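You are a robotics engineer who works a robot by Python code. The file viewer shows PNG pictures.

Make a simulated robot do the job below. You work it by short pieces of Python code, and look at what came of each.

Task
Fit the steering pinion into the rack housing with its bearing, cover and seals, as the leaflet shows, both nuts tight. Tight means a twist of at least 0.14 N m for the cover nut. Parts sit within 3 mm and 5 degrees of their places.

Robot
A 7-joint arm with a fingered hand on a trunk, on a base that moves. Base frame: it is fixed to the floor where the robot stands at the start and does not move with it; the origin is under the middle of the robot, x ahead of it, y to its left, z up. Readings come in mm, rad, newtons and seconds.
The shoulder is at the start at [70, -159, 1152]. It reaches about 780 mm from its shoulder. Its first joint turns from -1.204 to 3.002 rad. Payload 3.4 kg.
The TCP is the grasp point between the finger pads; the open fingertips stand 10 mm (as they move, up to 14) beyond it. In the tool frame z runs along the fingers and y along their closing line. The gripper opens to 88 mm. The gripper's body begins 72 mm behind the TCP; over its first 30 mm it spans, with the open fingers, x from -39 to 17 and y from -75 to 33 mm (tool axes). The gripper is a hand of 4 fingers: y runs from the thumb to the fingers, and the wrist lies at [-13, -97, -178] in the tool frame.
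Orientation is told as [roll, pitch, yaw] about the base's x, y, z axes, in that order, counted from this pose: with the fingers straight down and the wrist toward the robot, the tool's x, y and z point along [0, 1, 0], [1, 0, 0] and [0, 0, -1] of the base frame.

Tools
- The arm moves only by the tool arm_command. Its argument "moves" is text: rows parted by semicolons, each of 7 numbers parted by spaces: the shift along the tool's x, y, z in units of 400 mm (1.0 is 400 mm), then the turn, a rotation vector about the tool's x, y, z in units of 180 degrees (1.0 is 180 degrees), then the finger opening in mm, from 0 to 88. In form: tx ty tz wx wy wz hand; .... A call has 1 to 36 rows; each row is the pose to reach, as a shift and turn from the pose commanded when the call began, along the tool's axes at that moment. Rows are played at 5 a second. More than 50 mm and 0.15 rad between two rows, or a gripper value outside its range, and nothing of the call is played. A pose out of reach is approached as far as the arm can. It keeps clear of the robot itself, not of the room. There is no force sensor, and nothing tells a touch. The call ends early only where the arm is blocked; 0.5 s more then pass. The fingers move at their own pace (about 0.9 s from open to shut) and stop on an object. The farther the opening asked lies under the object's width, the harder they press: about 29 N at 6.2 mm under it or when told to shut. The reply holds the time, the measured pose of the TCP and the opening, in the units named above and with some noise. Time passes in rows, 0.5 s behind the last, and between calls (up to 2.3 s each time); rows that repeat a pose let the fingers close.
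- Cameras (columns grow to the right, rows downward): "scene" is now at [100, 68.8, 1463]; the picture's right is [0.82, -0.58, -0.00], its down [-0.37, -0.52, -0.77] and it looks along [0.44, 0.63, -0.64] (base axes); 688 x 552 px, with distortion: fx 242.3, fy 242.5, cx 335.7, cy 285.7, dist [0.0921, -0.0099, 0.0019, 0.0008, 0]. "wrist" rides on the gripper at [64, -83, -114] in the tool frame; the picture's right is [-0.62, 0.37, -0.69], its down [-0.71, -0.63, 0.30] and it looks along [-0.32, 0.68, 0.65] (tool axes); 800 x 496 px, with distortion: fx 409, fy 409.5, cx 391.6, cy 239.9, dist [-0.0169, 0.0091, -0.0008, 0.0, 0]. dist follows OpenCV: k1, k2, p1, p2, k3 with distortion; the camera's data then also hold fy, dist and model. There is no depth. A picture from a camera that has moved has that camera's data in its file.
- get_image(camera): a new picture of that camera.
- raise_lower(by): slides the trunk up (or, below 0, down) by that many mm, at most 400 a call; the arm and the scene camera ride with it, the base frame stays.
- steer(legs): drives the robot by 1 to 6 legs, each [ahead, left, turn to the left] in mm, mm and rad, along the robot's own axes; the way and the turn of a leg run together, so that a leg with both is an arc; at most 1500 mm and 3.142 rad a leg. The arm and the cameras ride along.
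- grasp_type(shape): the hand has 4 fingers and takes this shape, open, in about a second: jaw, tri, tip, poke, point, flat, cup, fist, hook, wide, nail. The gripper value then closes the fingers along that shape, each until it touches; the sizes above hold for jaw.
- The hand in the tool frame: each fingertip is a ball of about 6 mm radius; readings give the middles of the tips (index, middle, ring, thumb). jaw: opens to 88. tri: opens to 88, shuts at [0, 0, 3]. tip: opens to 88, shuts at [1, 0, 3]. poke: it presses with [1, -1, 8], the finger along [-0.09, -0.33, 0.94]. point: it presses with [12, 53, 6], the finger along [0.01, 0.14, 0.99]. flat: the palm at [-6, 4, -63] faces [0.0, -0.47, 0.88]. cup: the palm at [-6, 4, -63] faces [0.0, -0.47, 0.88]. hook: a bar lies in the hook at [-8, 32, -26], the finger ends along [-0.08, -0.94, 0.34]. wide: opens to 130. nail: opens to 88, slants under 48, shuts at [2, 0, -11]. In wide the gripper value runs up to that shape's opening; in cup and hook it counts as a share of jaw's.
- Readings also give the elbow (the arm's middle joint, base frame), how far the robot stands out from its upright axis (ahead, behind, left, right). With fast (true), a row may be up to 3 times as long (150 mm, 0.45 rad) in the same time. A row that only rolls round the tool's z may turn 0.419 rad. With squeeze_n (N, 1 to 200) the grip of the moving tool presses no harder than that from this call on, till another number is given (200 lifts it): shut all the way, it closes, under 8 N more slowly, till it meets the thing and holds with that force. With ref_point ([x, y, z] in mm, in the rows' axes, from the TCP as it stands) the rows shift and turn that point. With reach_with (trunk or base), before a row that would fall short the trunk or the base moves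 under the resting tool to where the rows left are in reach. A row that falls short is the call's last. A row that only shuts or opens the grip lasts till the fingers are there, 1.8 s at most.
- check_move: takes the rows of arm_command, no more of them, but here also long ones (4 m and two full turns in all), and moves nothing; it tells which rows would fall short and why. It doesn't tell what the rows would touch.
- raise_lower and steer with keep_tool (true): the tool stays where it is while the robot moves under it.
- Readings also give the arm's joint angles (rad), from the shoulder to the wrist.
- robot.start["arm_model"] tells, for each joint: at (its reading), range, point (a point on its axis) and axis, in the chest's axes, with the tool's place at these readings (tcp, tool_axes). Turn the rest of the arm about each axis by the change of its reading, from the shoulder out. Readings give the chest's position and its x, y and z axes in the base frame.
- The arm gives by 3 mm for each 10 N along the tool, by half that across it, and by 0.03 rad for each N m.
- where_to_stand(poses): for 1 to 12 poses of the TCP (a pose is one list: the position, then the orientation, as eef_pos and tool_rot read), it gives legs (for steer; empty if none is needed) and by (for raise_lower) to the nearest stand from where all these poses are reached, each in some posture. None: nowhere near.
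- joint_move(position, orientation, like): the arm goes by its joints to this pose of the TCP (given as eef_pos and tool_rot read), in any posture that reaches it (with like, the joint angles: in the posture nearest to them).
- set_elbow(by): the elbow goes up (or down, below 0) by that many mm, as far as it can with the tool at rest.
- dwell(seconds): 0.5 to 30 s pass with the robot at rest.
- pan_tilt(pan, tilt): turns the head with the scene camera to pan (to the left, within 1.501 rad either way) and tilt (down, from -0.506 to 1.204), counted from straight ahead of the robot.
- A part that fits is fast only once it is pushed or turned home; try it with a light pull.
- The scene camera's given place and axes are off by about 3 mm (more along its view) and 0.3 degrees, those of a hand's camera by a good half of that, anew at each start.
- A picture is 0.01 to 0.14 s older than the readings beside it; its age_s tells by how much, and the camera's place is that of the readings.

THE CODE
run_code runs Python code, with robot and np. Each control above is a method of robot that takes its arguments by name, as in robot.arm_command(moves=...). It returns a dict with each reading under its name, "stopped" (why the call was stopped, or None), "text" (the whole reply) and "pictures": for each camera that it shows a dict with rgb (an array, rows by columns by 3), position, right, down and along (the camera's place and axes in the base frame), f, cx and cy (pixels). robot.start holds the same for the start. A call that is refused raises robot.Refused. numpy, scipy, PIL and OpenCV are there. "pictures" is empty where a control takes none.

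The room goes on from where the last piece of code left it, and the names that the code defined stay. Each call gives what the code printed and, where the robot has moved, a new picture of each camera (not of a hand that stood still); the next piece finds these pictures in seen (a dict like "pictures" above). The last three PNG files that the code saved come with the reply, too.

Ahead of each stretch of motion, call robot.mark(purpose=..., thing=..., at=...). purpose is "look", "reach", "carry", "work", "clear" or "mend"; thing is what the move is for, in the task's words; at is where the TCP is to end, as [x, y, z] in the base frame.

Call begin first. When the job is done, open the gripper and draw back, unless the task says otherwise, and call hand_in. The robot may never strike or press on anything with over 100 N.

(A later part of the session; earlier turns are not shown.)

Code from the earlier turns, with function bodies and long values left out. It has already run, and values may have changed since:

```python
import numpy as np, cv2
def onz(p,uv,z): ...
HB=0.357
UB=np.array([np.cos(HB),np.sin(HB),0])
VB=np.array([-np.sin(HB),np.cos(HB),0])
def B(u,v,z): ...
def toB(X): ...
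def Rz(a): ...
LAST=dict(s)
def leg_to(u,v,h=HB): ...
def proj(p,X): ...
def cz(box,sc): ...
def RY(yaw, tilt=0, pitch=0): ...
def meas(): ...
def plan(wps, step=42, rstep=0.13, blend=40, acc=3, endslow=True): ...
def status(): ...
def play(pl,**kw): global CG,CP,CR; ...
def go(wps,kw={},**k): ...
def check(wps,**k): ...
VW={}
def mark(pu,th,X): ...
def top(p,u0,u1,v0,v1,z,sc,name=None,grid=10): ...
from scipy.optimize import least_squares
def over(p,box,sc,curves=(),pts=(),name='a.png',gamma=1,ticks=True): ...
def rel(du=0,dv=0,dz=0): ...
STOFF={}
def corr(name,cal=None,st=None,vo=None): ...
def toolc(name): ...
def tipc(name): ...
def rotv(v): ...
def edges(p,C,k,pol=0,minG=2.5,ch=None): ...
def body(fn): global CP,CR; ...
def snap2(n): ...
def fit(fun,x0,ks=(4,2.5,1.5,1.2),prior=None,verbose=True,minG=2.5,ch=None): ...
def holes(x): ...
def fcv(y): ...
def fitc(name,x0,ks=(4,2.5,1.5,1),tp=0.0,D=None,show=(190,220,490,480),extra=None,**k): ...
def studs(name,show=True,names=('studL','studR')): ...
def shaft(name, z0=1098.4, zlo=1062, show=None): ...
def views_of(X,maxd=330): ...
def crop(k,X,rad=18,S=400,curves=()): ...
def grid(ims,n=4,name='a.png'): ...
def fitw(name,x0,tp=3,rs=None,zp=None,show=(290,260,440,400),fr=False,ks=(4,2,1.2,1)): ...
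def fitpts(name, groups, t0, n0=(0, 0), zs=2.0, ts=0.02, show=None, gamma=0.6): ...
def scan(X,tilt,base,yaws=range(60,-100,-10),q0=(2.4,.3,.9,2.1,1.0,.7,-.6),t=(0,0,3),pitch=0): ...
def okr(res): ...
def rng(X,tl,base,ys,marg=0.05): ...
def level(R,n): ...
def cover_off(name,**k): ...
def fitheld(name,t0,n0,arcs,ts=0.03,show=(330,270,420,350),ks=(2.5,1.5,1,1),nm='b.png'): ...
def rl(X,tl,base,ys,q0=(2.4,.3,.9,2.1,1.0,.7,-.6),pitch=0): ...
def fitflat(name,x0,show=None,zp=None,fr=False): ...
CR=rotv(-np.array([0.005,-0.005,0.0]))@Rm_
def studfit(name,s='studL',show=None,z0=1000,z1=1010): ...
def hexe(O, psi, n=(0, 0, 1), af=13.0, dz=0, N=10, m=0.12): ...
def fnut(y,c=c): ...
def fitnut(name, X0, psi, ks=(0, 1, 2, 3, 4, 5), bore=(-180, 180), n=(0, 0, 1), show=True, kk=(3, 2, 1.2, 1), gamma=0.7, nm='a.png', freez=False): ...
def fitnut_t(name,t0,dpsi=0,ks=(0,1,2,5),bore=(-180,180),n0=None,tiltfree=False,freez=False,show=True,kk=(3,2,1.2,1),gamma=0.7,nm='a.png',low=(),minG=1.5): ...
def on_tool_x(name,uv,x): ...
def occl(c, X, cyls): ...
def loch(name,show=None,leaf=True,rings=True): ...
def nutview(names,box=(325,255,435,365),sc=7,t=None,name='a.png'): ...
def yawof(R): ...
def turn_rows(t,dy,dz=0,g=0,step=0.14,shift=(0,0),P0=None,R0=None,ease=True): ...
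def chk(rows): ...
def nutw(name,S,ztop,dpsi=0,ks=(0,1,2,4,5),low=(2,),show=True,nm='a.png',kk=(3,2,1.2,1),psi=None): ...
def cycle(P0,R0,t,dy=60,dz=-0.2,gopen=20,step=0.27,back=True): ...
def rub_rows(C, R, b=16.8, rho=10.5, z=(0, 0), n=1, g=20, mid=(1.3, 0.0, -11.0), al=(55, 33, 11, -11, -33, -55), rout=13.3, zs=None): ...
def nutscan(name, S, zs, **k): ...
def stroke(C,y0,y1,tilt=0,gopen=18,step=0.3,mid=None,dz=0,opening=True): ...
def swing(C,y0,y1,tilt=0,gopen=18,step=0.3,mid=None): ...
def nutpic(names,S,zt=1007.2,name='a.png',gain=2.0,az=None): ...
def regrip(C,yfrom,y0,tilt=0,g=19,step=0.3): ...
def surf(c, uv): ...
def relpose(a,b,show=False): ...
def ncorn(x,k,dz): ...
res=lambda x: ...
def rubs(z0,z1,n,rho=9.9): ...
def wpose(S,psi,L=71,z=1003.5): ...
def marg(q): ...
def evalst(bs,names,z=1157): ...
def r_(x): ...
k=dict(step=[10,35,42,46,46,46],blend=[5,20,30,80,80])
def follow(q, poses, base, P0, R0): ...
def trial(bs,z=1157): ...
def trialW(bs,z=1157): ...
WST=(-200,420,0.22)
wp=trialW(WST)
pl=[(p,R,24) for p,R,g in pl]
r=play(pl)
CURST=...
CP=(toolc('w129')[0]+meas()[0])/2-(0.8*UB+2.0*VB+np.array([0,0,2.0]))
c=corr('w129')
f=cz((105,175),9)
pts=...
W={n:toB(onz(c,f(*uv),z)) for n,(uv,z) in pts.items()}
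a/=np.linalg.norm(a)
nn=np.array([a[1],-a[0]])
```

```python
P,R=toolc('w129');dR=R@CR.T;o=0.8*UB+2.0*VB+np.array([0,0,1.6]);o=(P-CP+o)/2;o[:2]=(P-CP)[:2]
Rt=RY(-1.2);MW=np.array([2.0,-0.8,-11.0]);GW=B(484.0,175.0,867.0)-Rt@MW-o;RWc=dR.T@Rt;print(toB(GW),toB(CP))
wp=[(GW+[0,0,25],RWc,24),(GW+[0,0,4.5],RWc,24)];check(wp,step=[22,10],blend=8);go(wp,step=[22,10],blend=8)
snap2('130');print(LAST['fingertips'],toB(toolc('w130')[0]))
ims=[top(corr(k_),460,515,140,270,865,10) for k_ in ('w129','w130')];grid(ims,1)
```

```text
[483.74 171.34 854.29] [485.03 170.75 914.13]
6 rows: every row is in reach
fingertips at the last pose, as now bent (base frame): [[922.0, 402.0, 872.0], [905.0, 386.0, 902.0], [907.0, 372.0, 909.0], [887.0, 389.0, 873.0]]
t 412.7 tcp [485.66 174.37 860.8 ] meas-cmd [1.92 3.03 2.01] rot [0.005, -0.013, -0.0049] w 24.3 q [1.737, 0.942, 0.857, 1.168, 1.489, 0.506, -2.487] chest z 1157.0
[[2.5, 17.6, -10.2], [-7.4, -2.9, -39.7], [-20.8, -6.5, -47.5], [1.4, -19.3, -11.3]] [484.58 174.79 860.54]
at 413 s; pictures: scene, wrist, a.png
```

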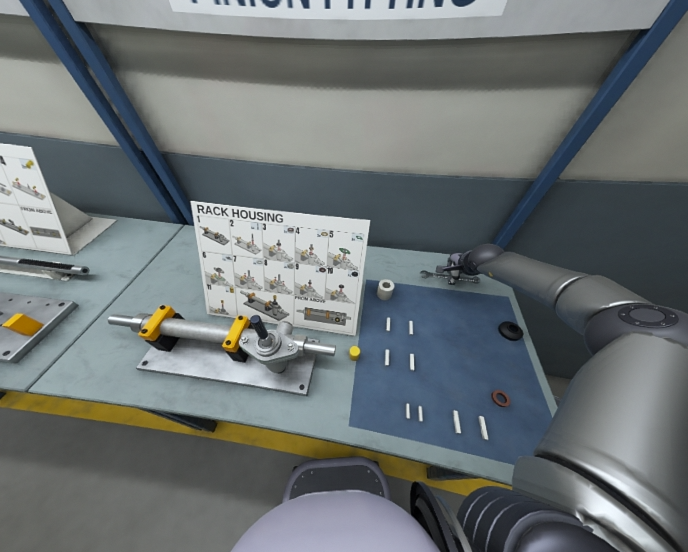

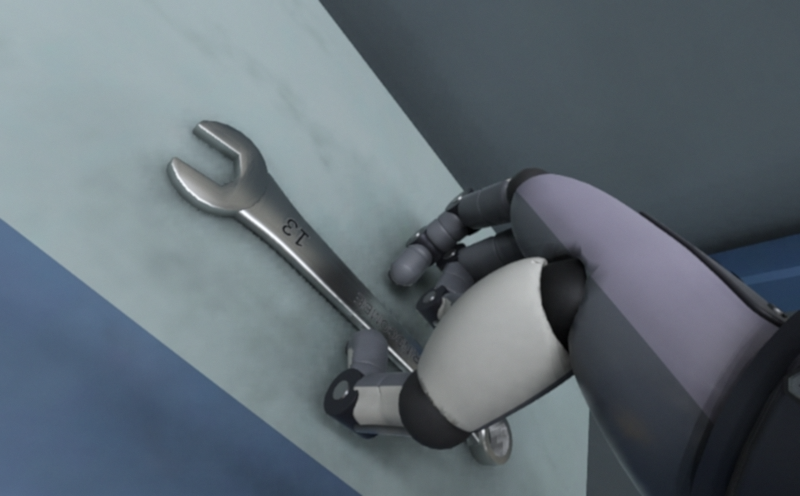

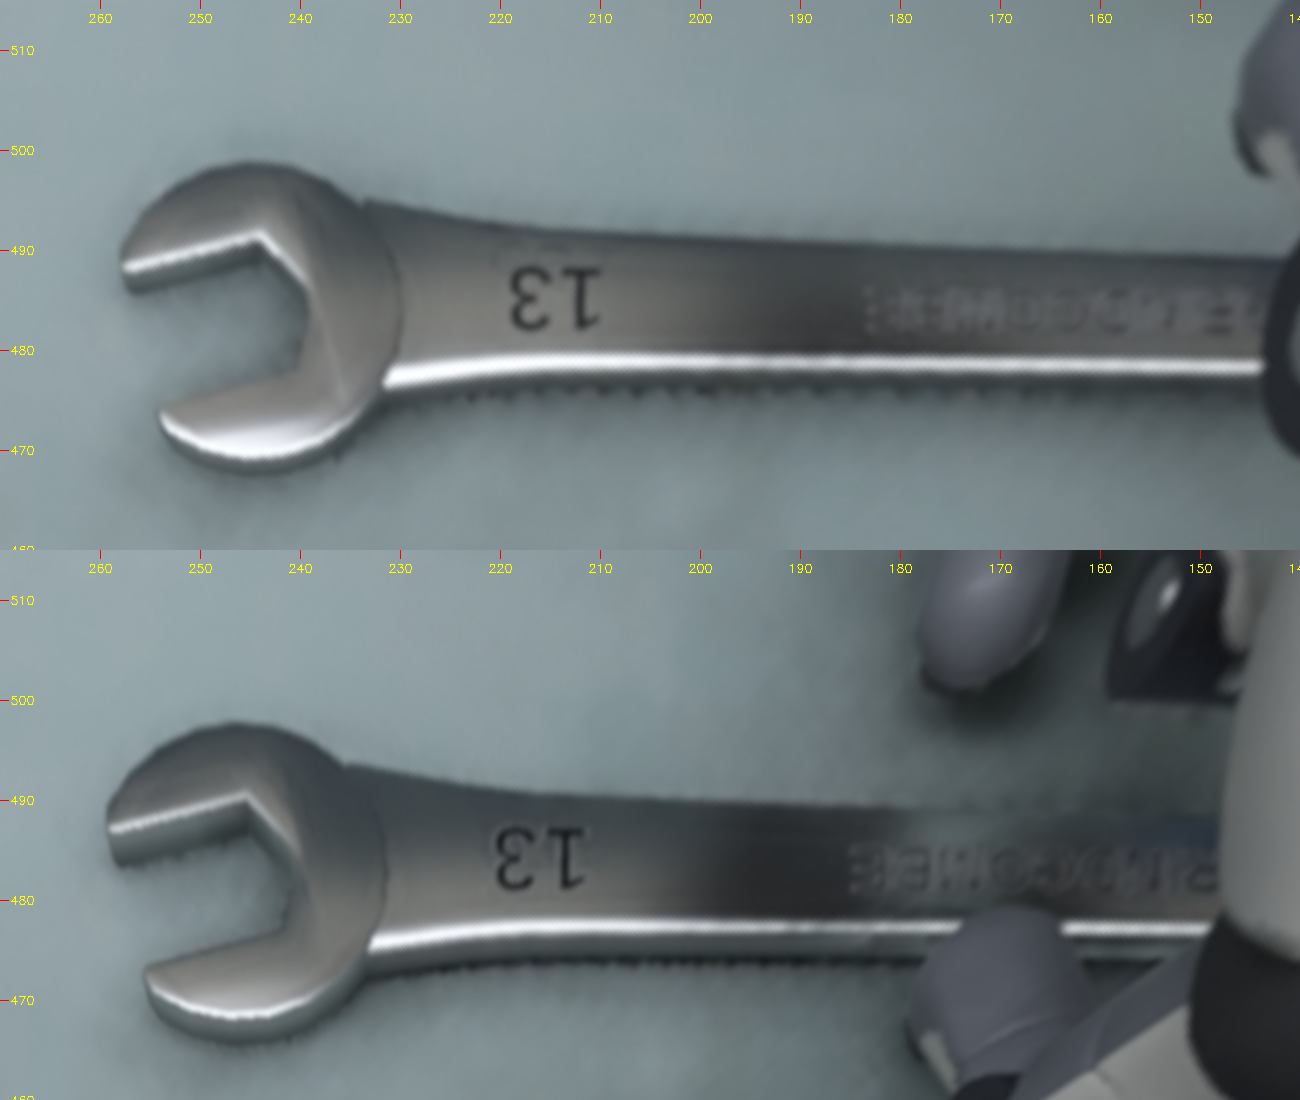

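```python
Pg=rel(-0.9,0,-5.5);WPICK=(Pg.copy(),CR.copy())
play([(rel(-0.6,0,-3),CR,24),(Pg,CR,24),(Pg,CR,24),(Pg,CR,0)],squeeze_n=6);print(LAST['fingertips']);snap2('131')
mark('carry','wrench',B(45,562,995))
play([(rel(0,0,6),CR,0),(rel(0,0,14),CR,0),(rel(0,0,22),CR,0),(rel(0,0,30),CR,0)]);print(LAST['fingertips']);snap2('132')
grid([over(corr(k_),(140,90,540,480),1.9,name=None) for k_ in ('w131','w132')],2)
```

```text
t 415.2 tcp [485.86 173.77 856.4 ] meas-cmd [3.02 2.42 3.11] rot [0.005, -0.013, -0.0049] w 8.3 q [1.724, 0.939, 0.853, 1.162, 1.485, 0.496, -2.48] chest z 1157.0
[[2.8, 9.4, -10.4], [-6.4, -3.2, -44.8], [-21.0, -5.8, -50.3], [2.0, -13.1, -11.6]]
t 416.5 tcp [484.04 174.34 885.7 ] meas-cmd [1.2  2.99 2.41] rot [0.005, -0.013, -0.0049] w 7.0 q [1.803, 0.974, 0.855, 1.215, 1.485, 0.56, -2.496] chest z 1157.0
[[3.3, 7.5, -11.1], [-6.9, -1.9, -49.3], [-21.2, -4.3, -55.8], [2.0, -13.1, -11.6]]
at 417 s; pictures: scene, wrist, a.png
```

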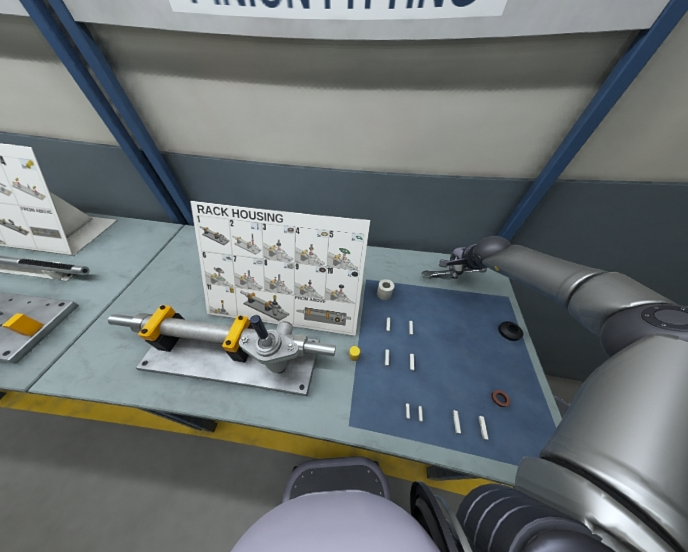

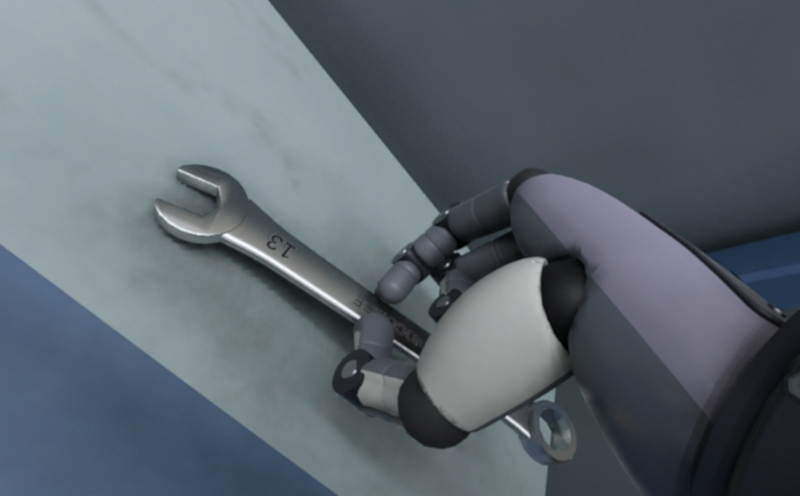

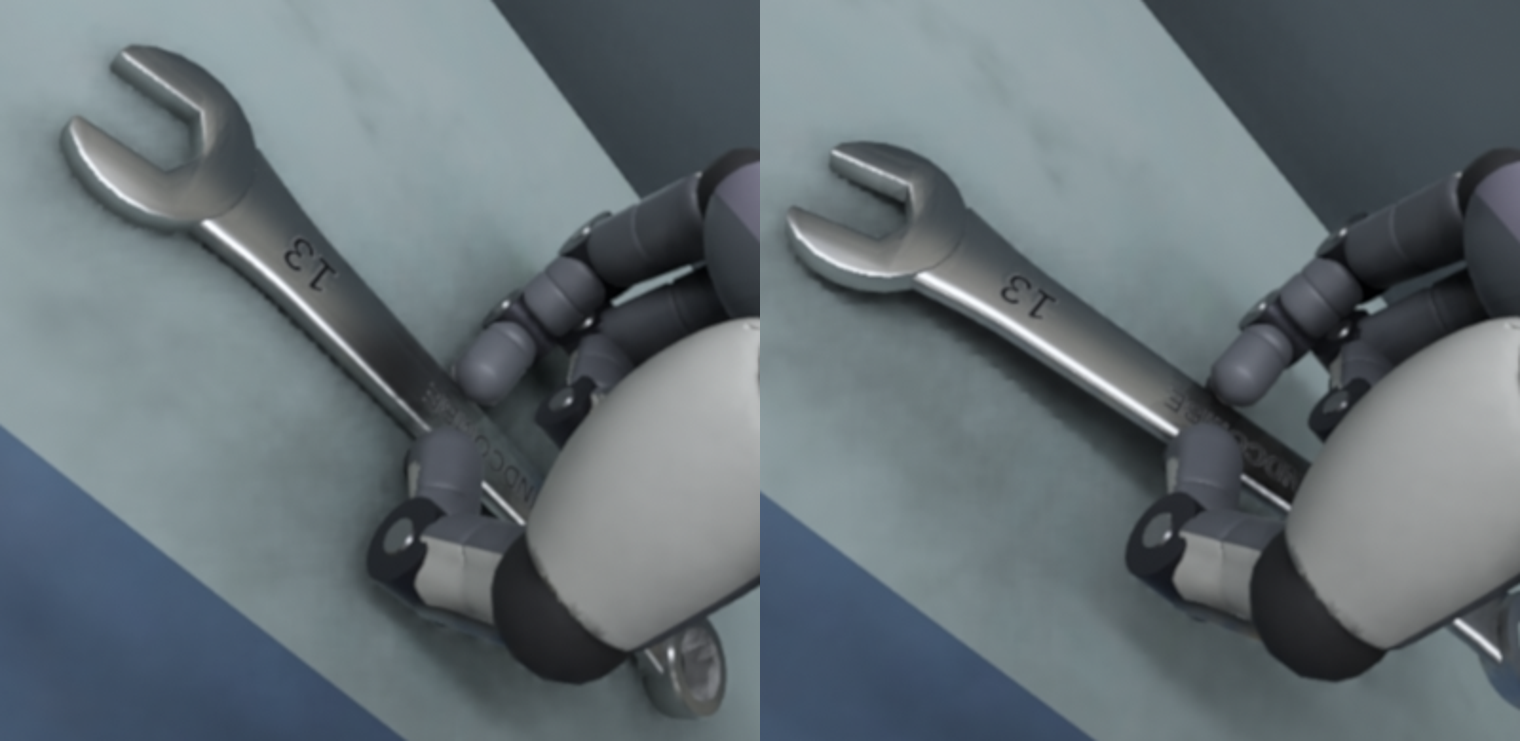

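```python
c=corr('w130');_=over(c,(155,105,305,255),9,name='b.png')
ims=[]
for k_ in ('w131','w132'):
    im=over(corr(k_),(335,265,435,365),7.5,tipc(k_),name=None,gamma=0.7);ims.append(im)
grid(ims,2)
```

```text
at 417 s; pictures: b.png, a.png
```

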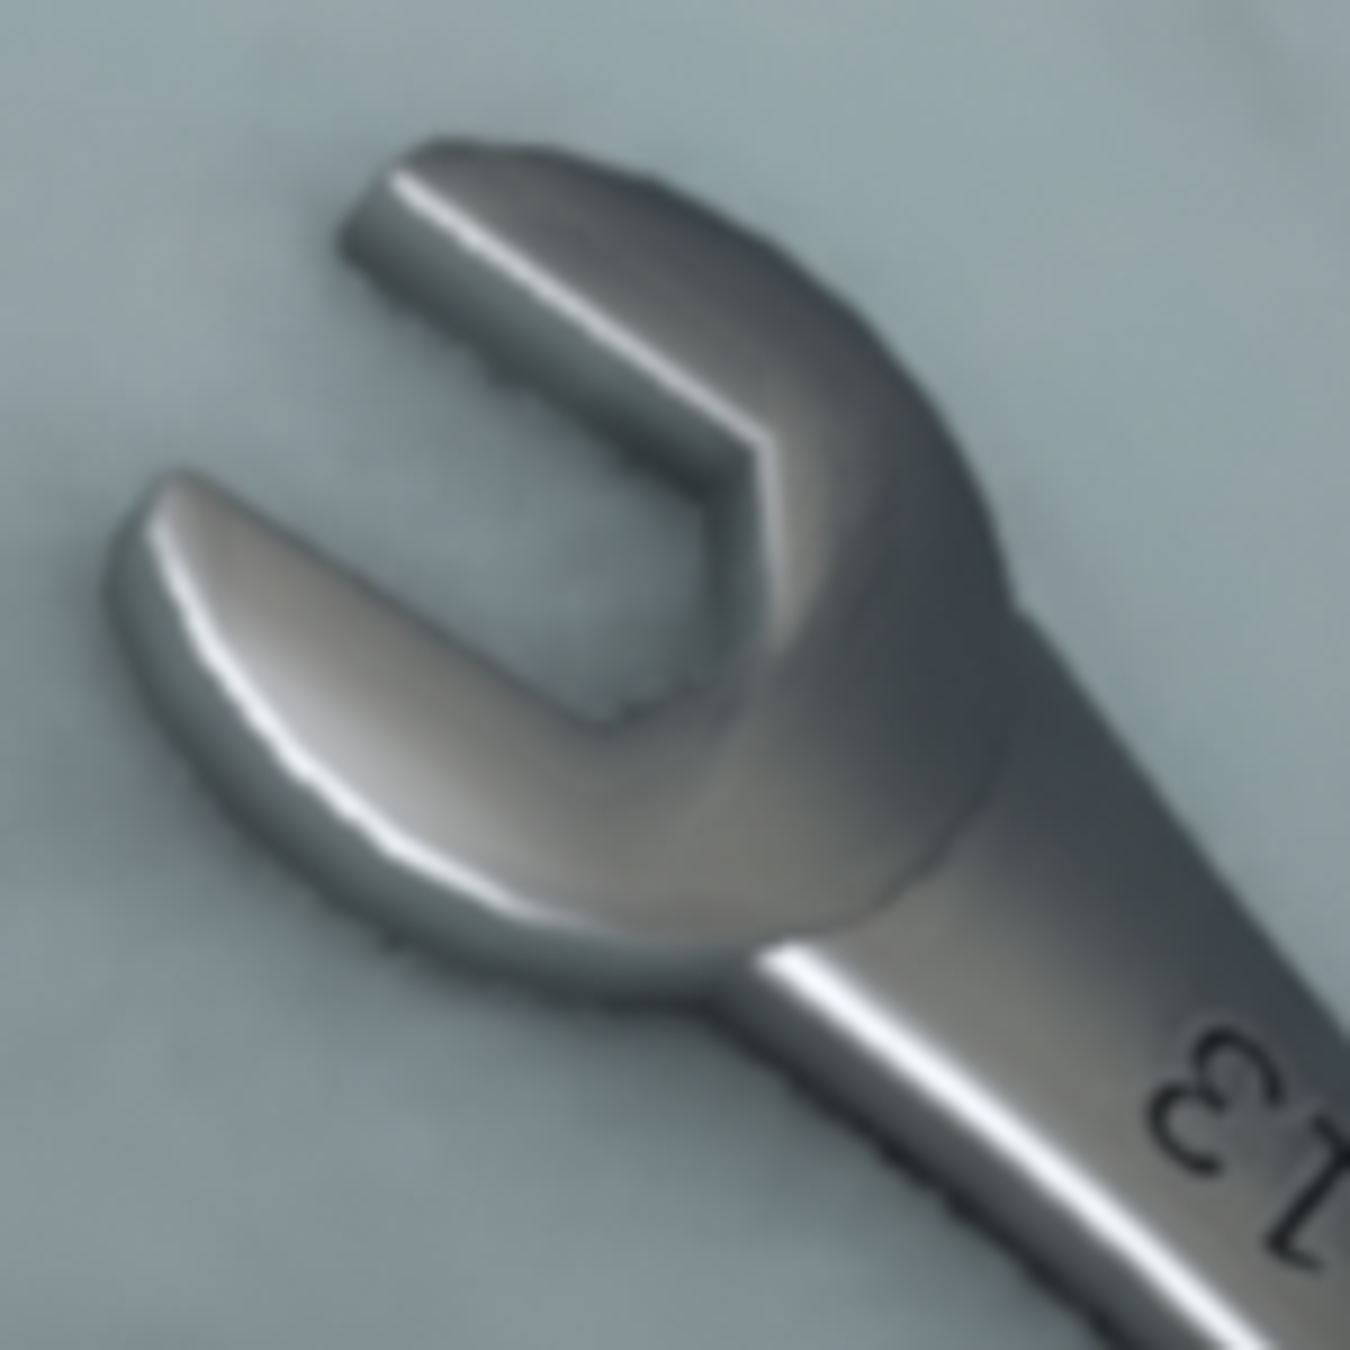

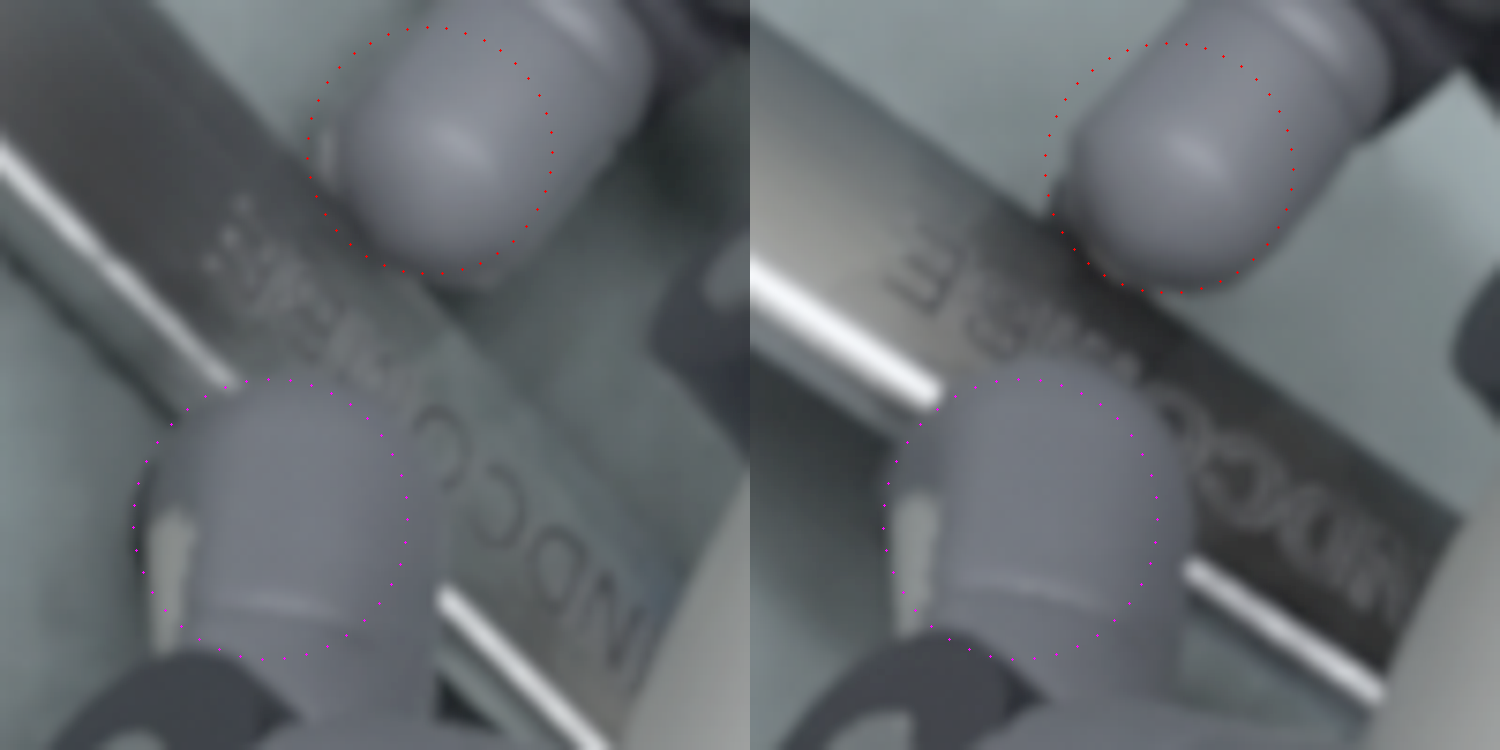

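```python
c=corr('w130');f=cz((155,105),9);ZT=865.3
def pl_(pp,z,n=4):
    X=np.array([onz(c,f(*p),z) for p in pp]);return np.vstack([np.linspace(X[i],X[i+1],n,endpoint=False) for i in range(len(X)-1)]+[X[-1:]])
cur={'nearIn':pl_([(215,484),(580,715)],ZT,12),'farOut':pl_([(455,137),(545,149),(655,183),(768,238),(855,315),(933,408),(985,505),(1008,580)],ZT),
 'farInTop':pl_([(405,197),(742,438)],ZT,12),'nearOutBot':pl_([(104,590),(135,680),(215,795),(320,890),(450,965),(570,1000)],ZT-4.8),'farInBot':pl_([(365,268),(680,478)],ZT-4.8,12)}
sh=[toB(onz(c,f(1030,615),ZT-.6)),toB(onz(c,f(1345,1025),ZT-.6))];print(sh)
cur['shFar']=np.array([B(np.interp(v,[150,180,200,214,222,234],[488.2,488.9,489.7,490.4,491.3,493.3])+0.0,v,ZT-.6) for v in np.linspace(232,183,26)])
cur['shNearBot']=np.array([B(np.interp(v,[150,180,200,214,222,234],[476.6,476.7,476.9,477.0,476.6,475.2]),v,ZT-3.8) for v in np.linspace(230,183,26)])
for n in cur:
    e,nn_,ok=edges(c,cur[n],1.5,0,1.5,None);z=cur[n][0][2];X=np.array([onz(c,q,z) for q in e]);d=X-cur[n];d[~ok]=np.nan
    from scipy.ndimage import median_filter
    d=np.where(np.isnan(d),np.nanmedian(d,0),d);d=median_filter(d,(7,1),mode='nearest');cur[n]=cur[n]+d;print(n,ok.sum(),len(ok),np.abs(d).mean(0).round(2))
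a=cur['nearIn'][0]-cur['nearIn'][-1];a/=np.linalg.norm(a);nn=np.cross(a,[0,0,1]);p0=onz(c,f(603,725),ZT)
print('az',np.degrees(np.arctan2(a@VB,a@UB)),'gap top',((cur['farInTop']-cur['nearIn'][0])@nn).round(2)[[0,-1]],'bot',((cur['farInBot']-cur['nearIn'][0])@nn).round(2)[[0,-1]])
GAP=13.6;WO=p0+a*4.2+nn*GAP/2-[0,0,2.6];WR=np.c_[a,-nn,[0,0,1]];print('nut centre',toB(WO))
WM={n:(cur[n]-WO)@WR for n in cur}
WPT={n:(onz(c,uv,z)-WO)@WR for n,(uv,z) in {'nt':(f(180,468),ZT),'ft':(f(392,178),ZT),'fi':(f(765,442),ZT),'ni':(f(603,725),ZT),'notch':(f(1018,605),ZT-.3),'three':(f(1215,1095),ZT-.6)}.items()}
def wcur(O,Rw,names=None): return [O+WM[n]@Rw.T for n in (names or WM)]
_=over(c,(155,105,385,335),5.5,wcur(WO,WR))
_=over(corr('w132'),(145,150,385,335),6,name='b.png')
```

```text
[array([494.01, 235.06, 864.7 ]), array([491.2 , 216.52, 864.7 ])]
nearIn 13 13 [0.13 0.09 0.  ]
farOut 29 29 [0.12 0.05 0.  ]
farInTop 13 13 [0.11 0.07 0.  ]
nearOutBot 8 21 [0.28 0.03 0.  ]
farInBot 1 13 [0.35 0.25 0.  ]
shFar 10 26 [0.4  0.09 0.  ]
shNearBot 25 26 [0.08 0.02 0.  ]
az 105.3502793690454 gap top [13.35 13.05] bot [13.28 13.4 ]
nut centre [482.58 247.72 862.7 ]
at 417 s; pictures: a.png, b.png
```

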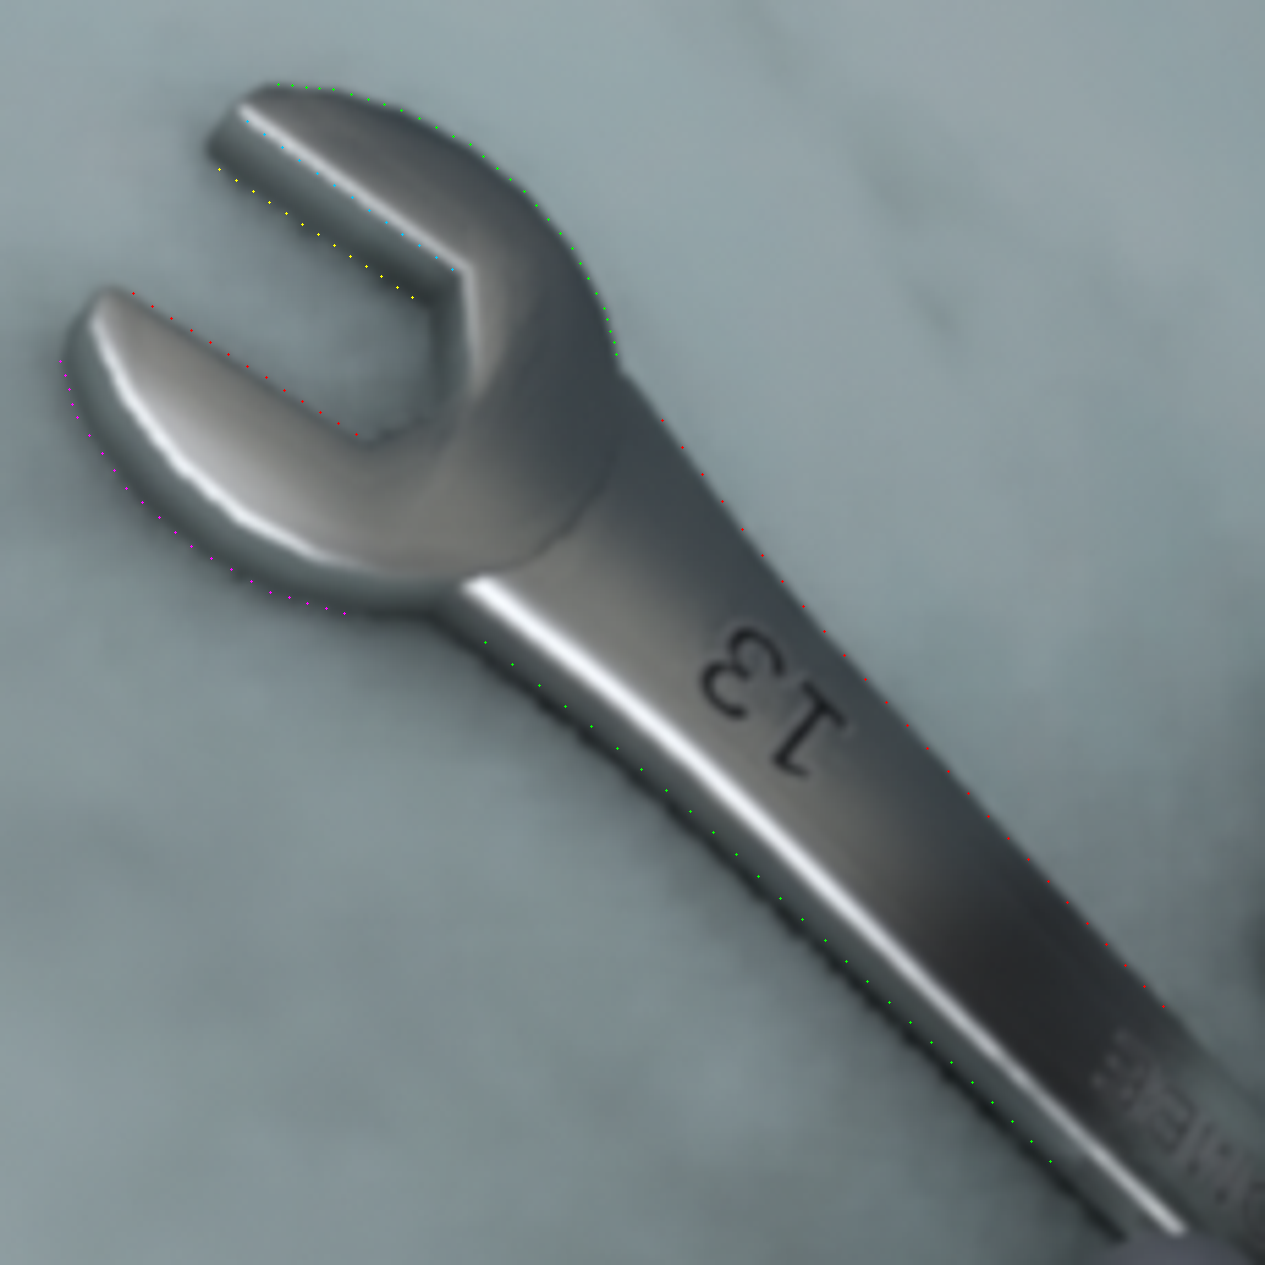

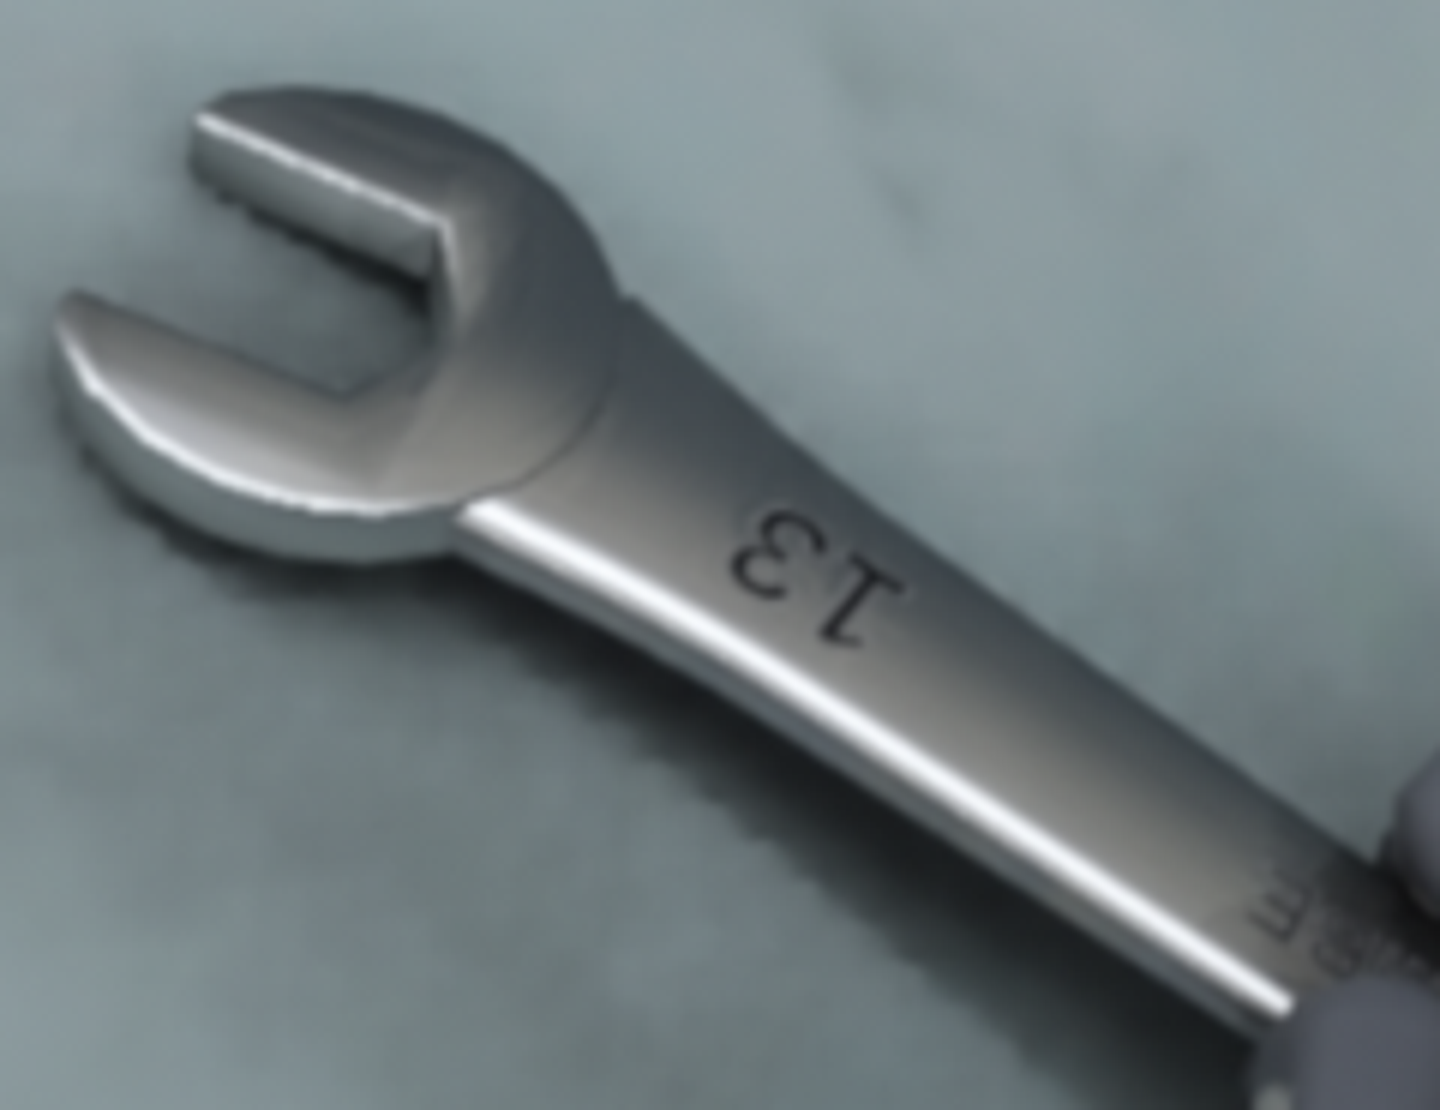

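```python
SHK=np.array([np.cos(np.radians(89.0-105.35)),np.sin(np.radians(89.0-105.35)),0])  # shank direction (toward the head) in the jaw frame
SH0=(B(482.8,180,863.0)-WO)@WR
def wpose_t(x):
    # x: nut centre in tool (3), rotvec (deg) applied in tool frame to the nominal pose
    return x[:3],rotv(np.radians(x[3:6]))@WRT0
P,R=toolc('w130');WRT0=R.T@WR;print('w130 nut centre in tool',R.T@(WO-P))
def wrep(name,x):
    P,R=toolc(name);t,Q=wpose_t(x);O=P+R@t;Rw=R@Q;d=Q@SHK;s0=t+Q@SH0;g=s0+d*(2.6-s0[0])/d[0]
    dw=Rz(-HB)@Rw@SHK;aw=Rz(-HB)@Rw[:,0];nw=Rz(-HB)@Rw[:,2];side=np.cross([0,0,1],dw);side/=np.linalg.norm(side)
    print(name,'x',np.round(x,2).tolist(),'| shank at pinch',g.round(1),'lever',np.linalg.norm(g-t).round(1),'| world',toB(O),'jaw az %.1f pitch(head up) %.1f roll %.1f'%(np.degrees(np.arctan2(aw[1],aw[0])),np.degrees(np.arcsin(dw[2])),np.degrees(np.arcsin(nw@side))))
    return O,Rw
def wfit(name,x0,pts=None,names=('nearIn','farOut','farInTop','nearOutBot','shFar','shNearBot'),ks=(3,2,1.2,1),show=True,ypin=-2.0,yw=0.5,nm='a.png',extra=(),minG=1.5):
    c=corr(name);P,R=toolc(name)
    def pr(x):
        t,Q=wpose_t(x);d=Q@SHK;s0=t+Q@SH0;g=s0+d*(2.6-s0[0])/d[0];return np.r_[(g[1]-ypin)*yw,x[3]*0.02]
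    x=np.array(x0,float)
    if pts:
        def rr(x):
            t,Q=wpose_t(x);return np.r_[np.concatenate([proj(c,P+R@(t+Q@WPT[n]))[0]-uv for n,uv in pts.items()]),pr(x)*3]
        x=least_squares(rr,x).x
    def fn(x):
        t,Q=wpose_t(x);return [(c,k_,0) for k_ in wcur(P+R@t,R@Q,names)]
    x=fit(fn,x,ks=ks,prior=pr,minG=minG);O,Rw=wrep(name,x)
    if show:
        uv=np.vstack([proj(c,k_[1]) for k_ in fn(x)]);lo=np.maximum(uv.min(0)-25,0).astype(int);hi=(uv.max(0)+25).astype(int)
        over(c,(lo[0],lo[1],hi[0],hi[1]),min(1300/(hi[0]-lo[0]),1150/(hi[1]-lo[1])),[k_[1] for k_ in fn(x)]+list(extra),name=nm,gamma=0.85)
    return x
f=cz((145,150),6)
x131=wfit('w131',[73,-2,-7,0,0,0],ks=(5,3,2,1.2,1),nm='b.png')
x132=wfit('w132',[70,-2,15,0,-20,0],pts={'nt':f(75,290),'ft':f(200,120),'fi':f(442,224),'ni':f(345,398),'notch':f(625,297),'three':f(770,552)})
```

```text
w130 nut centre in tool [72.87 -3.49 -2.1 ]
fit [73.65, 3.35, 0.88, 3.58, 2.83, -2.19] n [(3, 13), (17, 29), (9, 13), (18, 21), (26, 26), (23, 26)] med 0.21 sd [0.13, 0.57, 0.75, 0.82, 0.47, 0.38]
w131 x [73.65, 3.35, 0.88, 3.58, 2.83, -2.19] | shank at pinch [2.6 7.6 4.2] lever 71.3 | world [489.85 247.68 855.82] jaw az 107.5 pitch(head up) 2.8 roll -3.5
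fit [69.31, -5.77, 16.38, 0.77, -21.7, 1.86] n [(13, 13), (29, 29), (13, 13), (9, 21), (26, 26), (26, 26)] med 0.12 sd [0.07, 0.36, 0.56, 0.52, 0.42, 0.26]
w132 x [69.31, -5.77, 16.38, 0.77, -21.7, 1.86] | shank at pinch [  2.6  -6.2 -10.6] lever 71.9 | world [480.15 243.1  869.28] jaw az 104.7 pitch(head up) -21.8 roll -0.4
at 417 s; pictures: b.png, a.png
```

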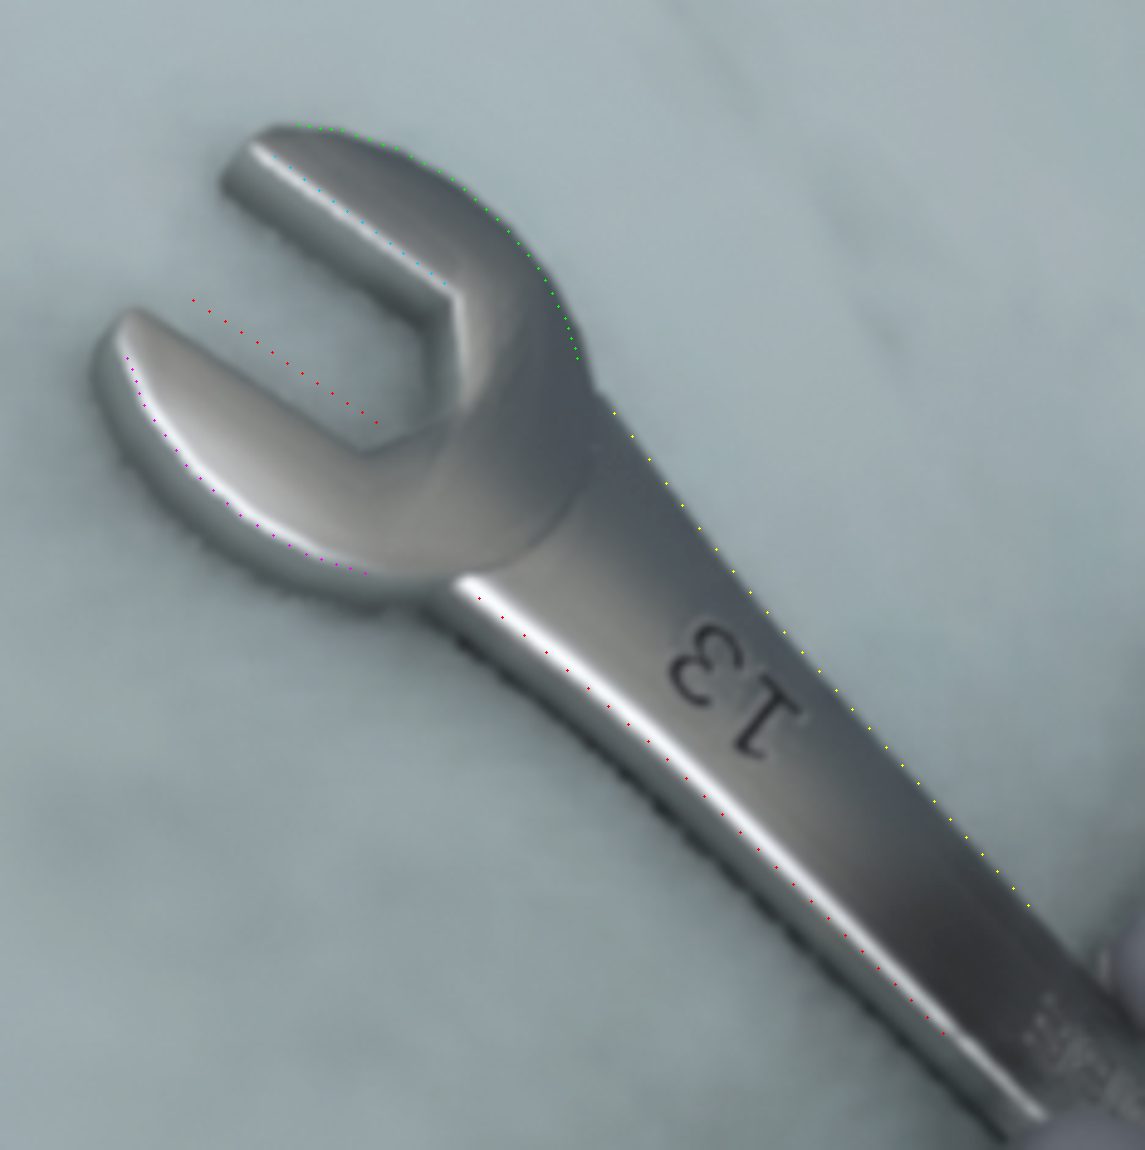

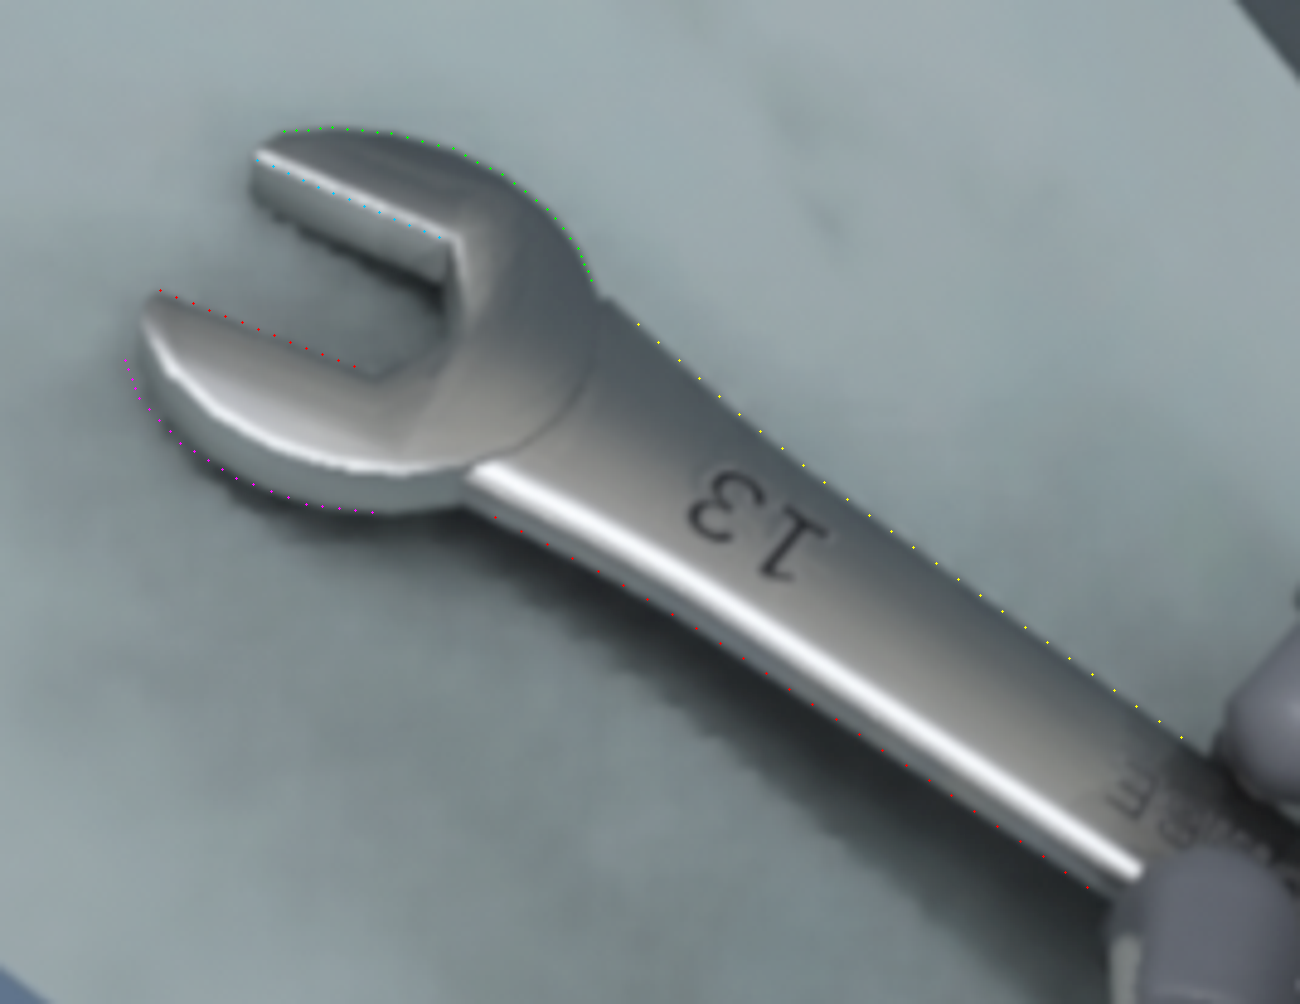

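```python
mark('mend','wrench',WPICK[0]+4*VB)
P0,R0=WPICK;z=np.array([0,0,1.])
rows=[(P0+z*h,R0,0) for h in (24,16,9,4,2)]+[(P0+z*2,R0,22),(P0+z*2+4*VB-0.3*UB,R0,22),(P0-z*0.5+4*VB-0.3*UB,R0,22),(P0-z*1.3+4*VB-0.3*UB,R0,22)]
play(rows);snap2('133');print(LAST['fingertips'])
x133=wfit('w133',[69,-2,-7,0,0,0],ks=(8,5,3,2,1.2,1),yw=0.0)
```

```text
t 419.5 tcp [483.8  178.27 856.2 ] meas-cmd [1.26 2.93 4.21] rot [0.005, -0.013, -0.0049] w 23.0 q [1.728, 0.934, 0.843, 1.171, 1.471, 0.49, -2.454] chest z 1157.0
[[2.0, 17.0, -11.2], [-7.5, -3.6, -40.3], [-21.5, -6.4, -45.7], [2.8, -17.8, -11.3]]
fit [70.07, 3.02, -0.95, 3.43, 3.17, -3.96] n [(2, 13), (21, 29), (12, 13), (19, 21), (26, 26), (24, 26)] med 0.23 sd [0.1, 0.51, 0.67, 0.74, 0.5, 0.41]
w133 x [70.07, 3.02, -0.95, 3.43, 3.17, -3.96] | shank at pinch [2.6 9.2 2.7] lever 67.8 | world [488.36 247.8  856.54] jaw az 109.2 pitch(head up) 3.3 roll -3.3
at 420 s; pictures: scene, wrist, a.png
```

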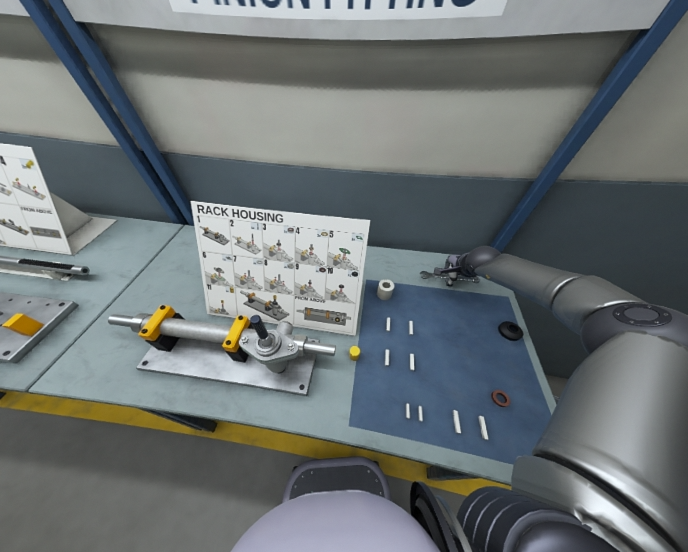

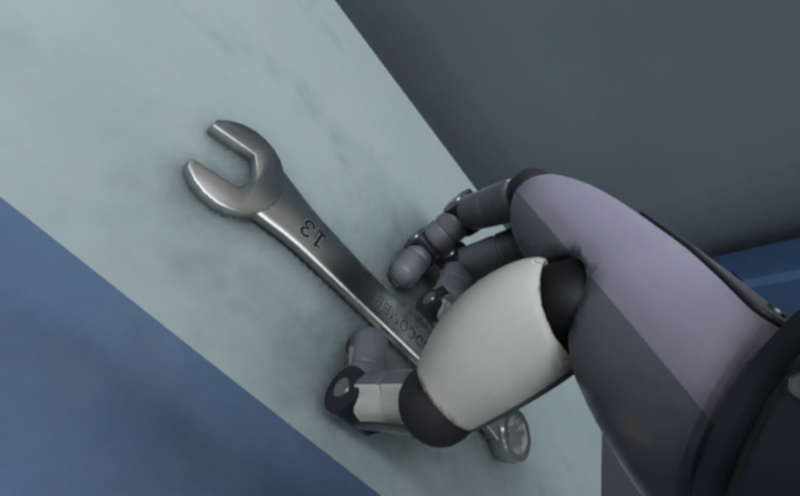

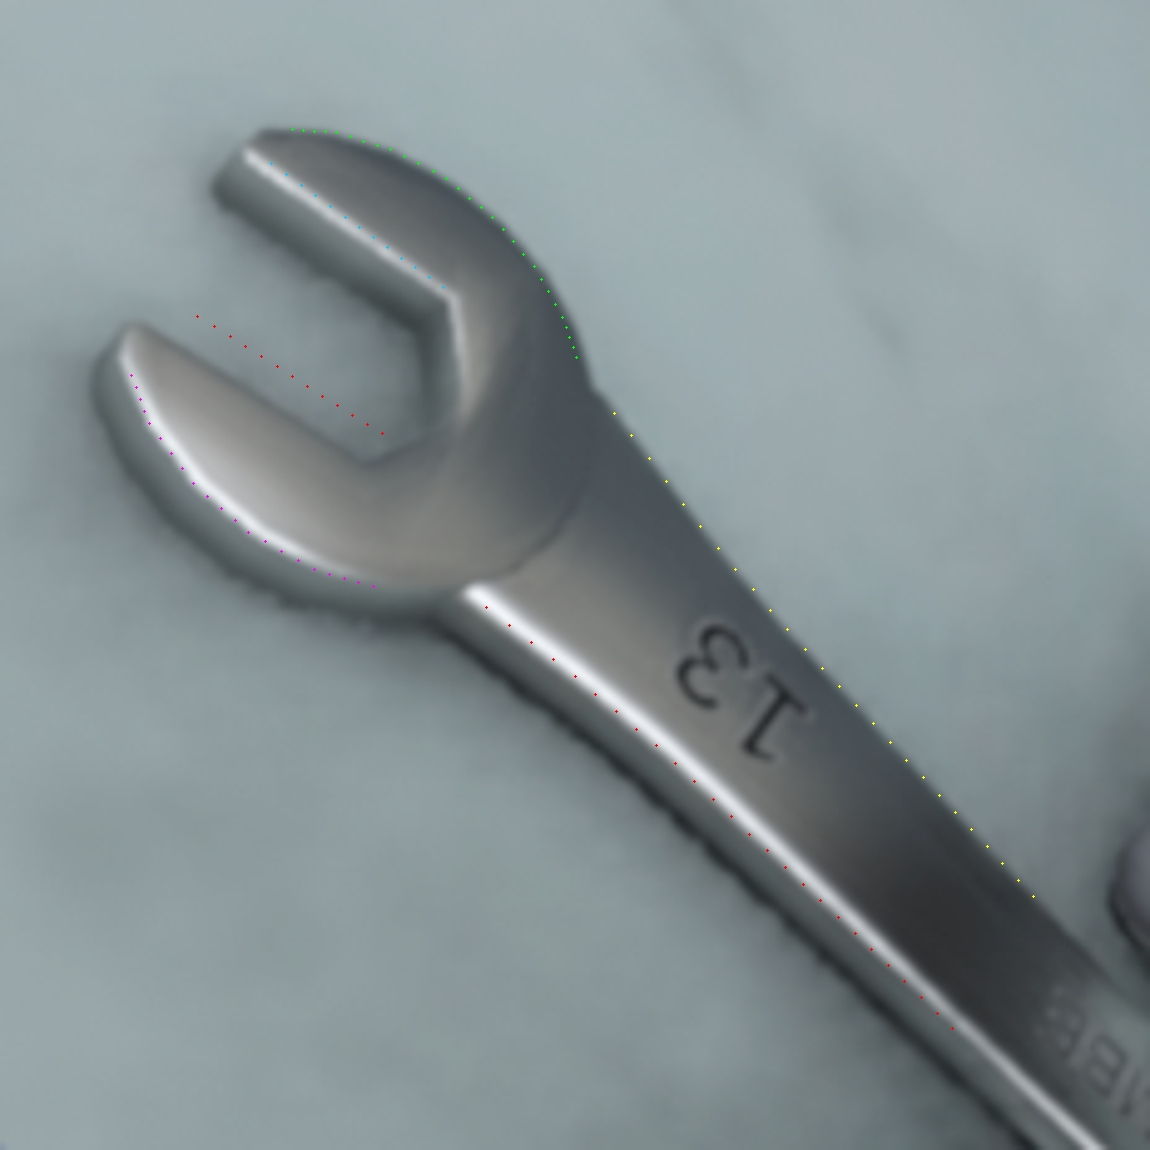

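```python
ims=[over(corr('w133'),(470,400,545,475),10,name=None,gamma=0.7),over(corr('w132'),(500,392,585,477),750/85,name=None,gamma=0.7)];ims=[cv2.resize(i,(750,750)) for i in ims];grid(ims,2,'b.png')
_=over(corr('w133'),(170,105,320,255),8,name='c.png')
P,R=toolc('w133');zb=(P+R@np.array([2,0,-5.3]))[2];print(toB(P),zb)
_=top(corr('w133'),460,505,75,265,zb+4.8,7,name='a.png')
```

```text
[483.87 177.81 855.51] 860.8162642749838
at 420 s; pictures: b.png, c.png, a.png
```

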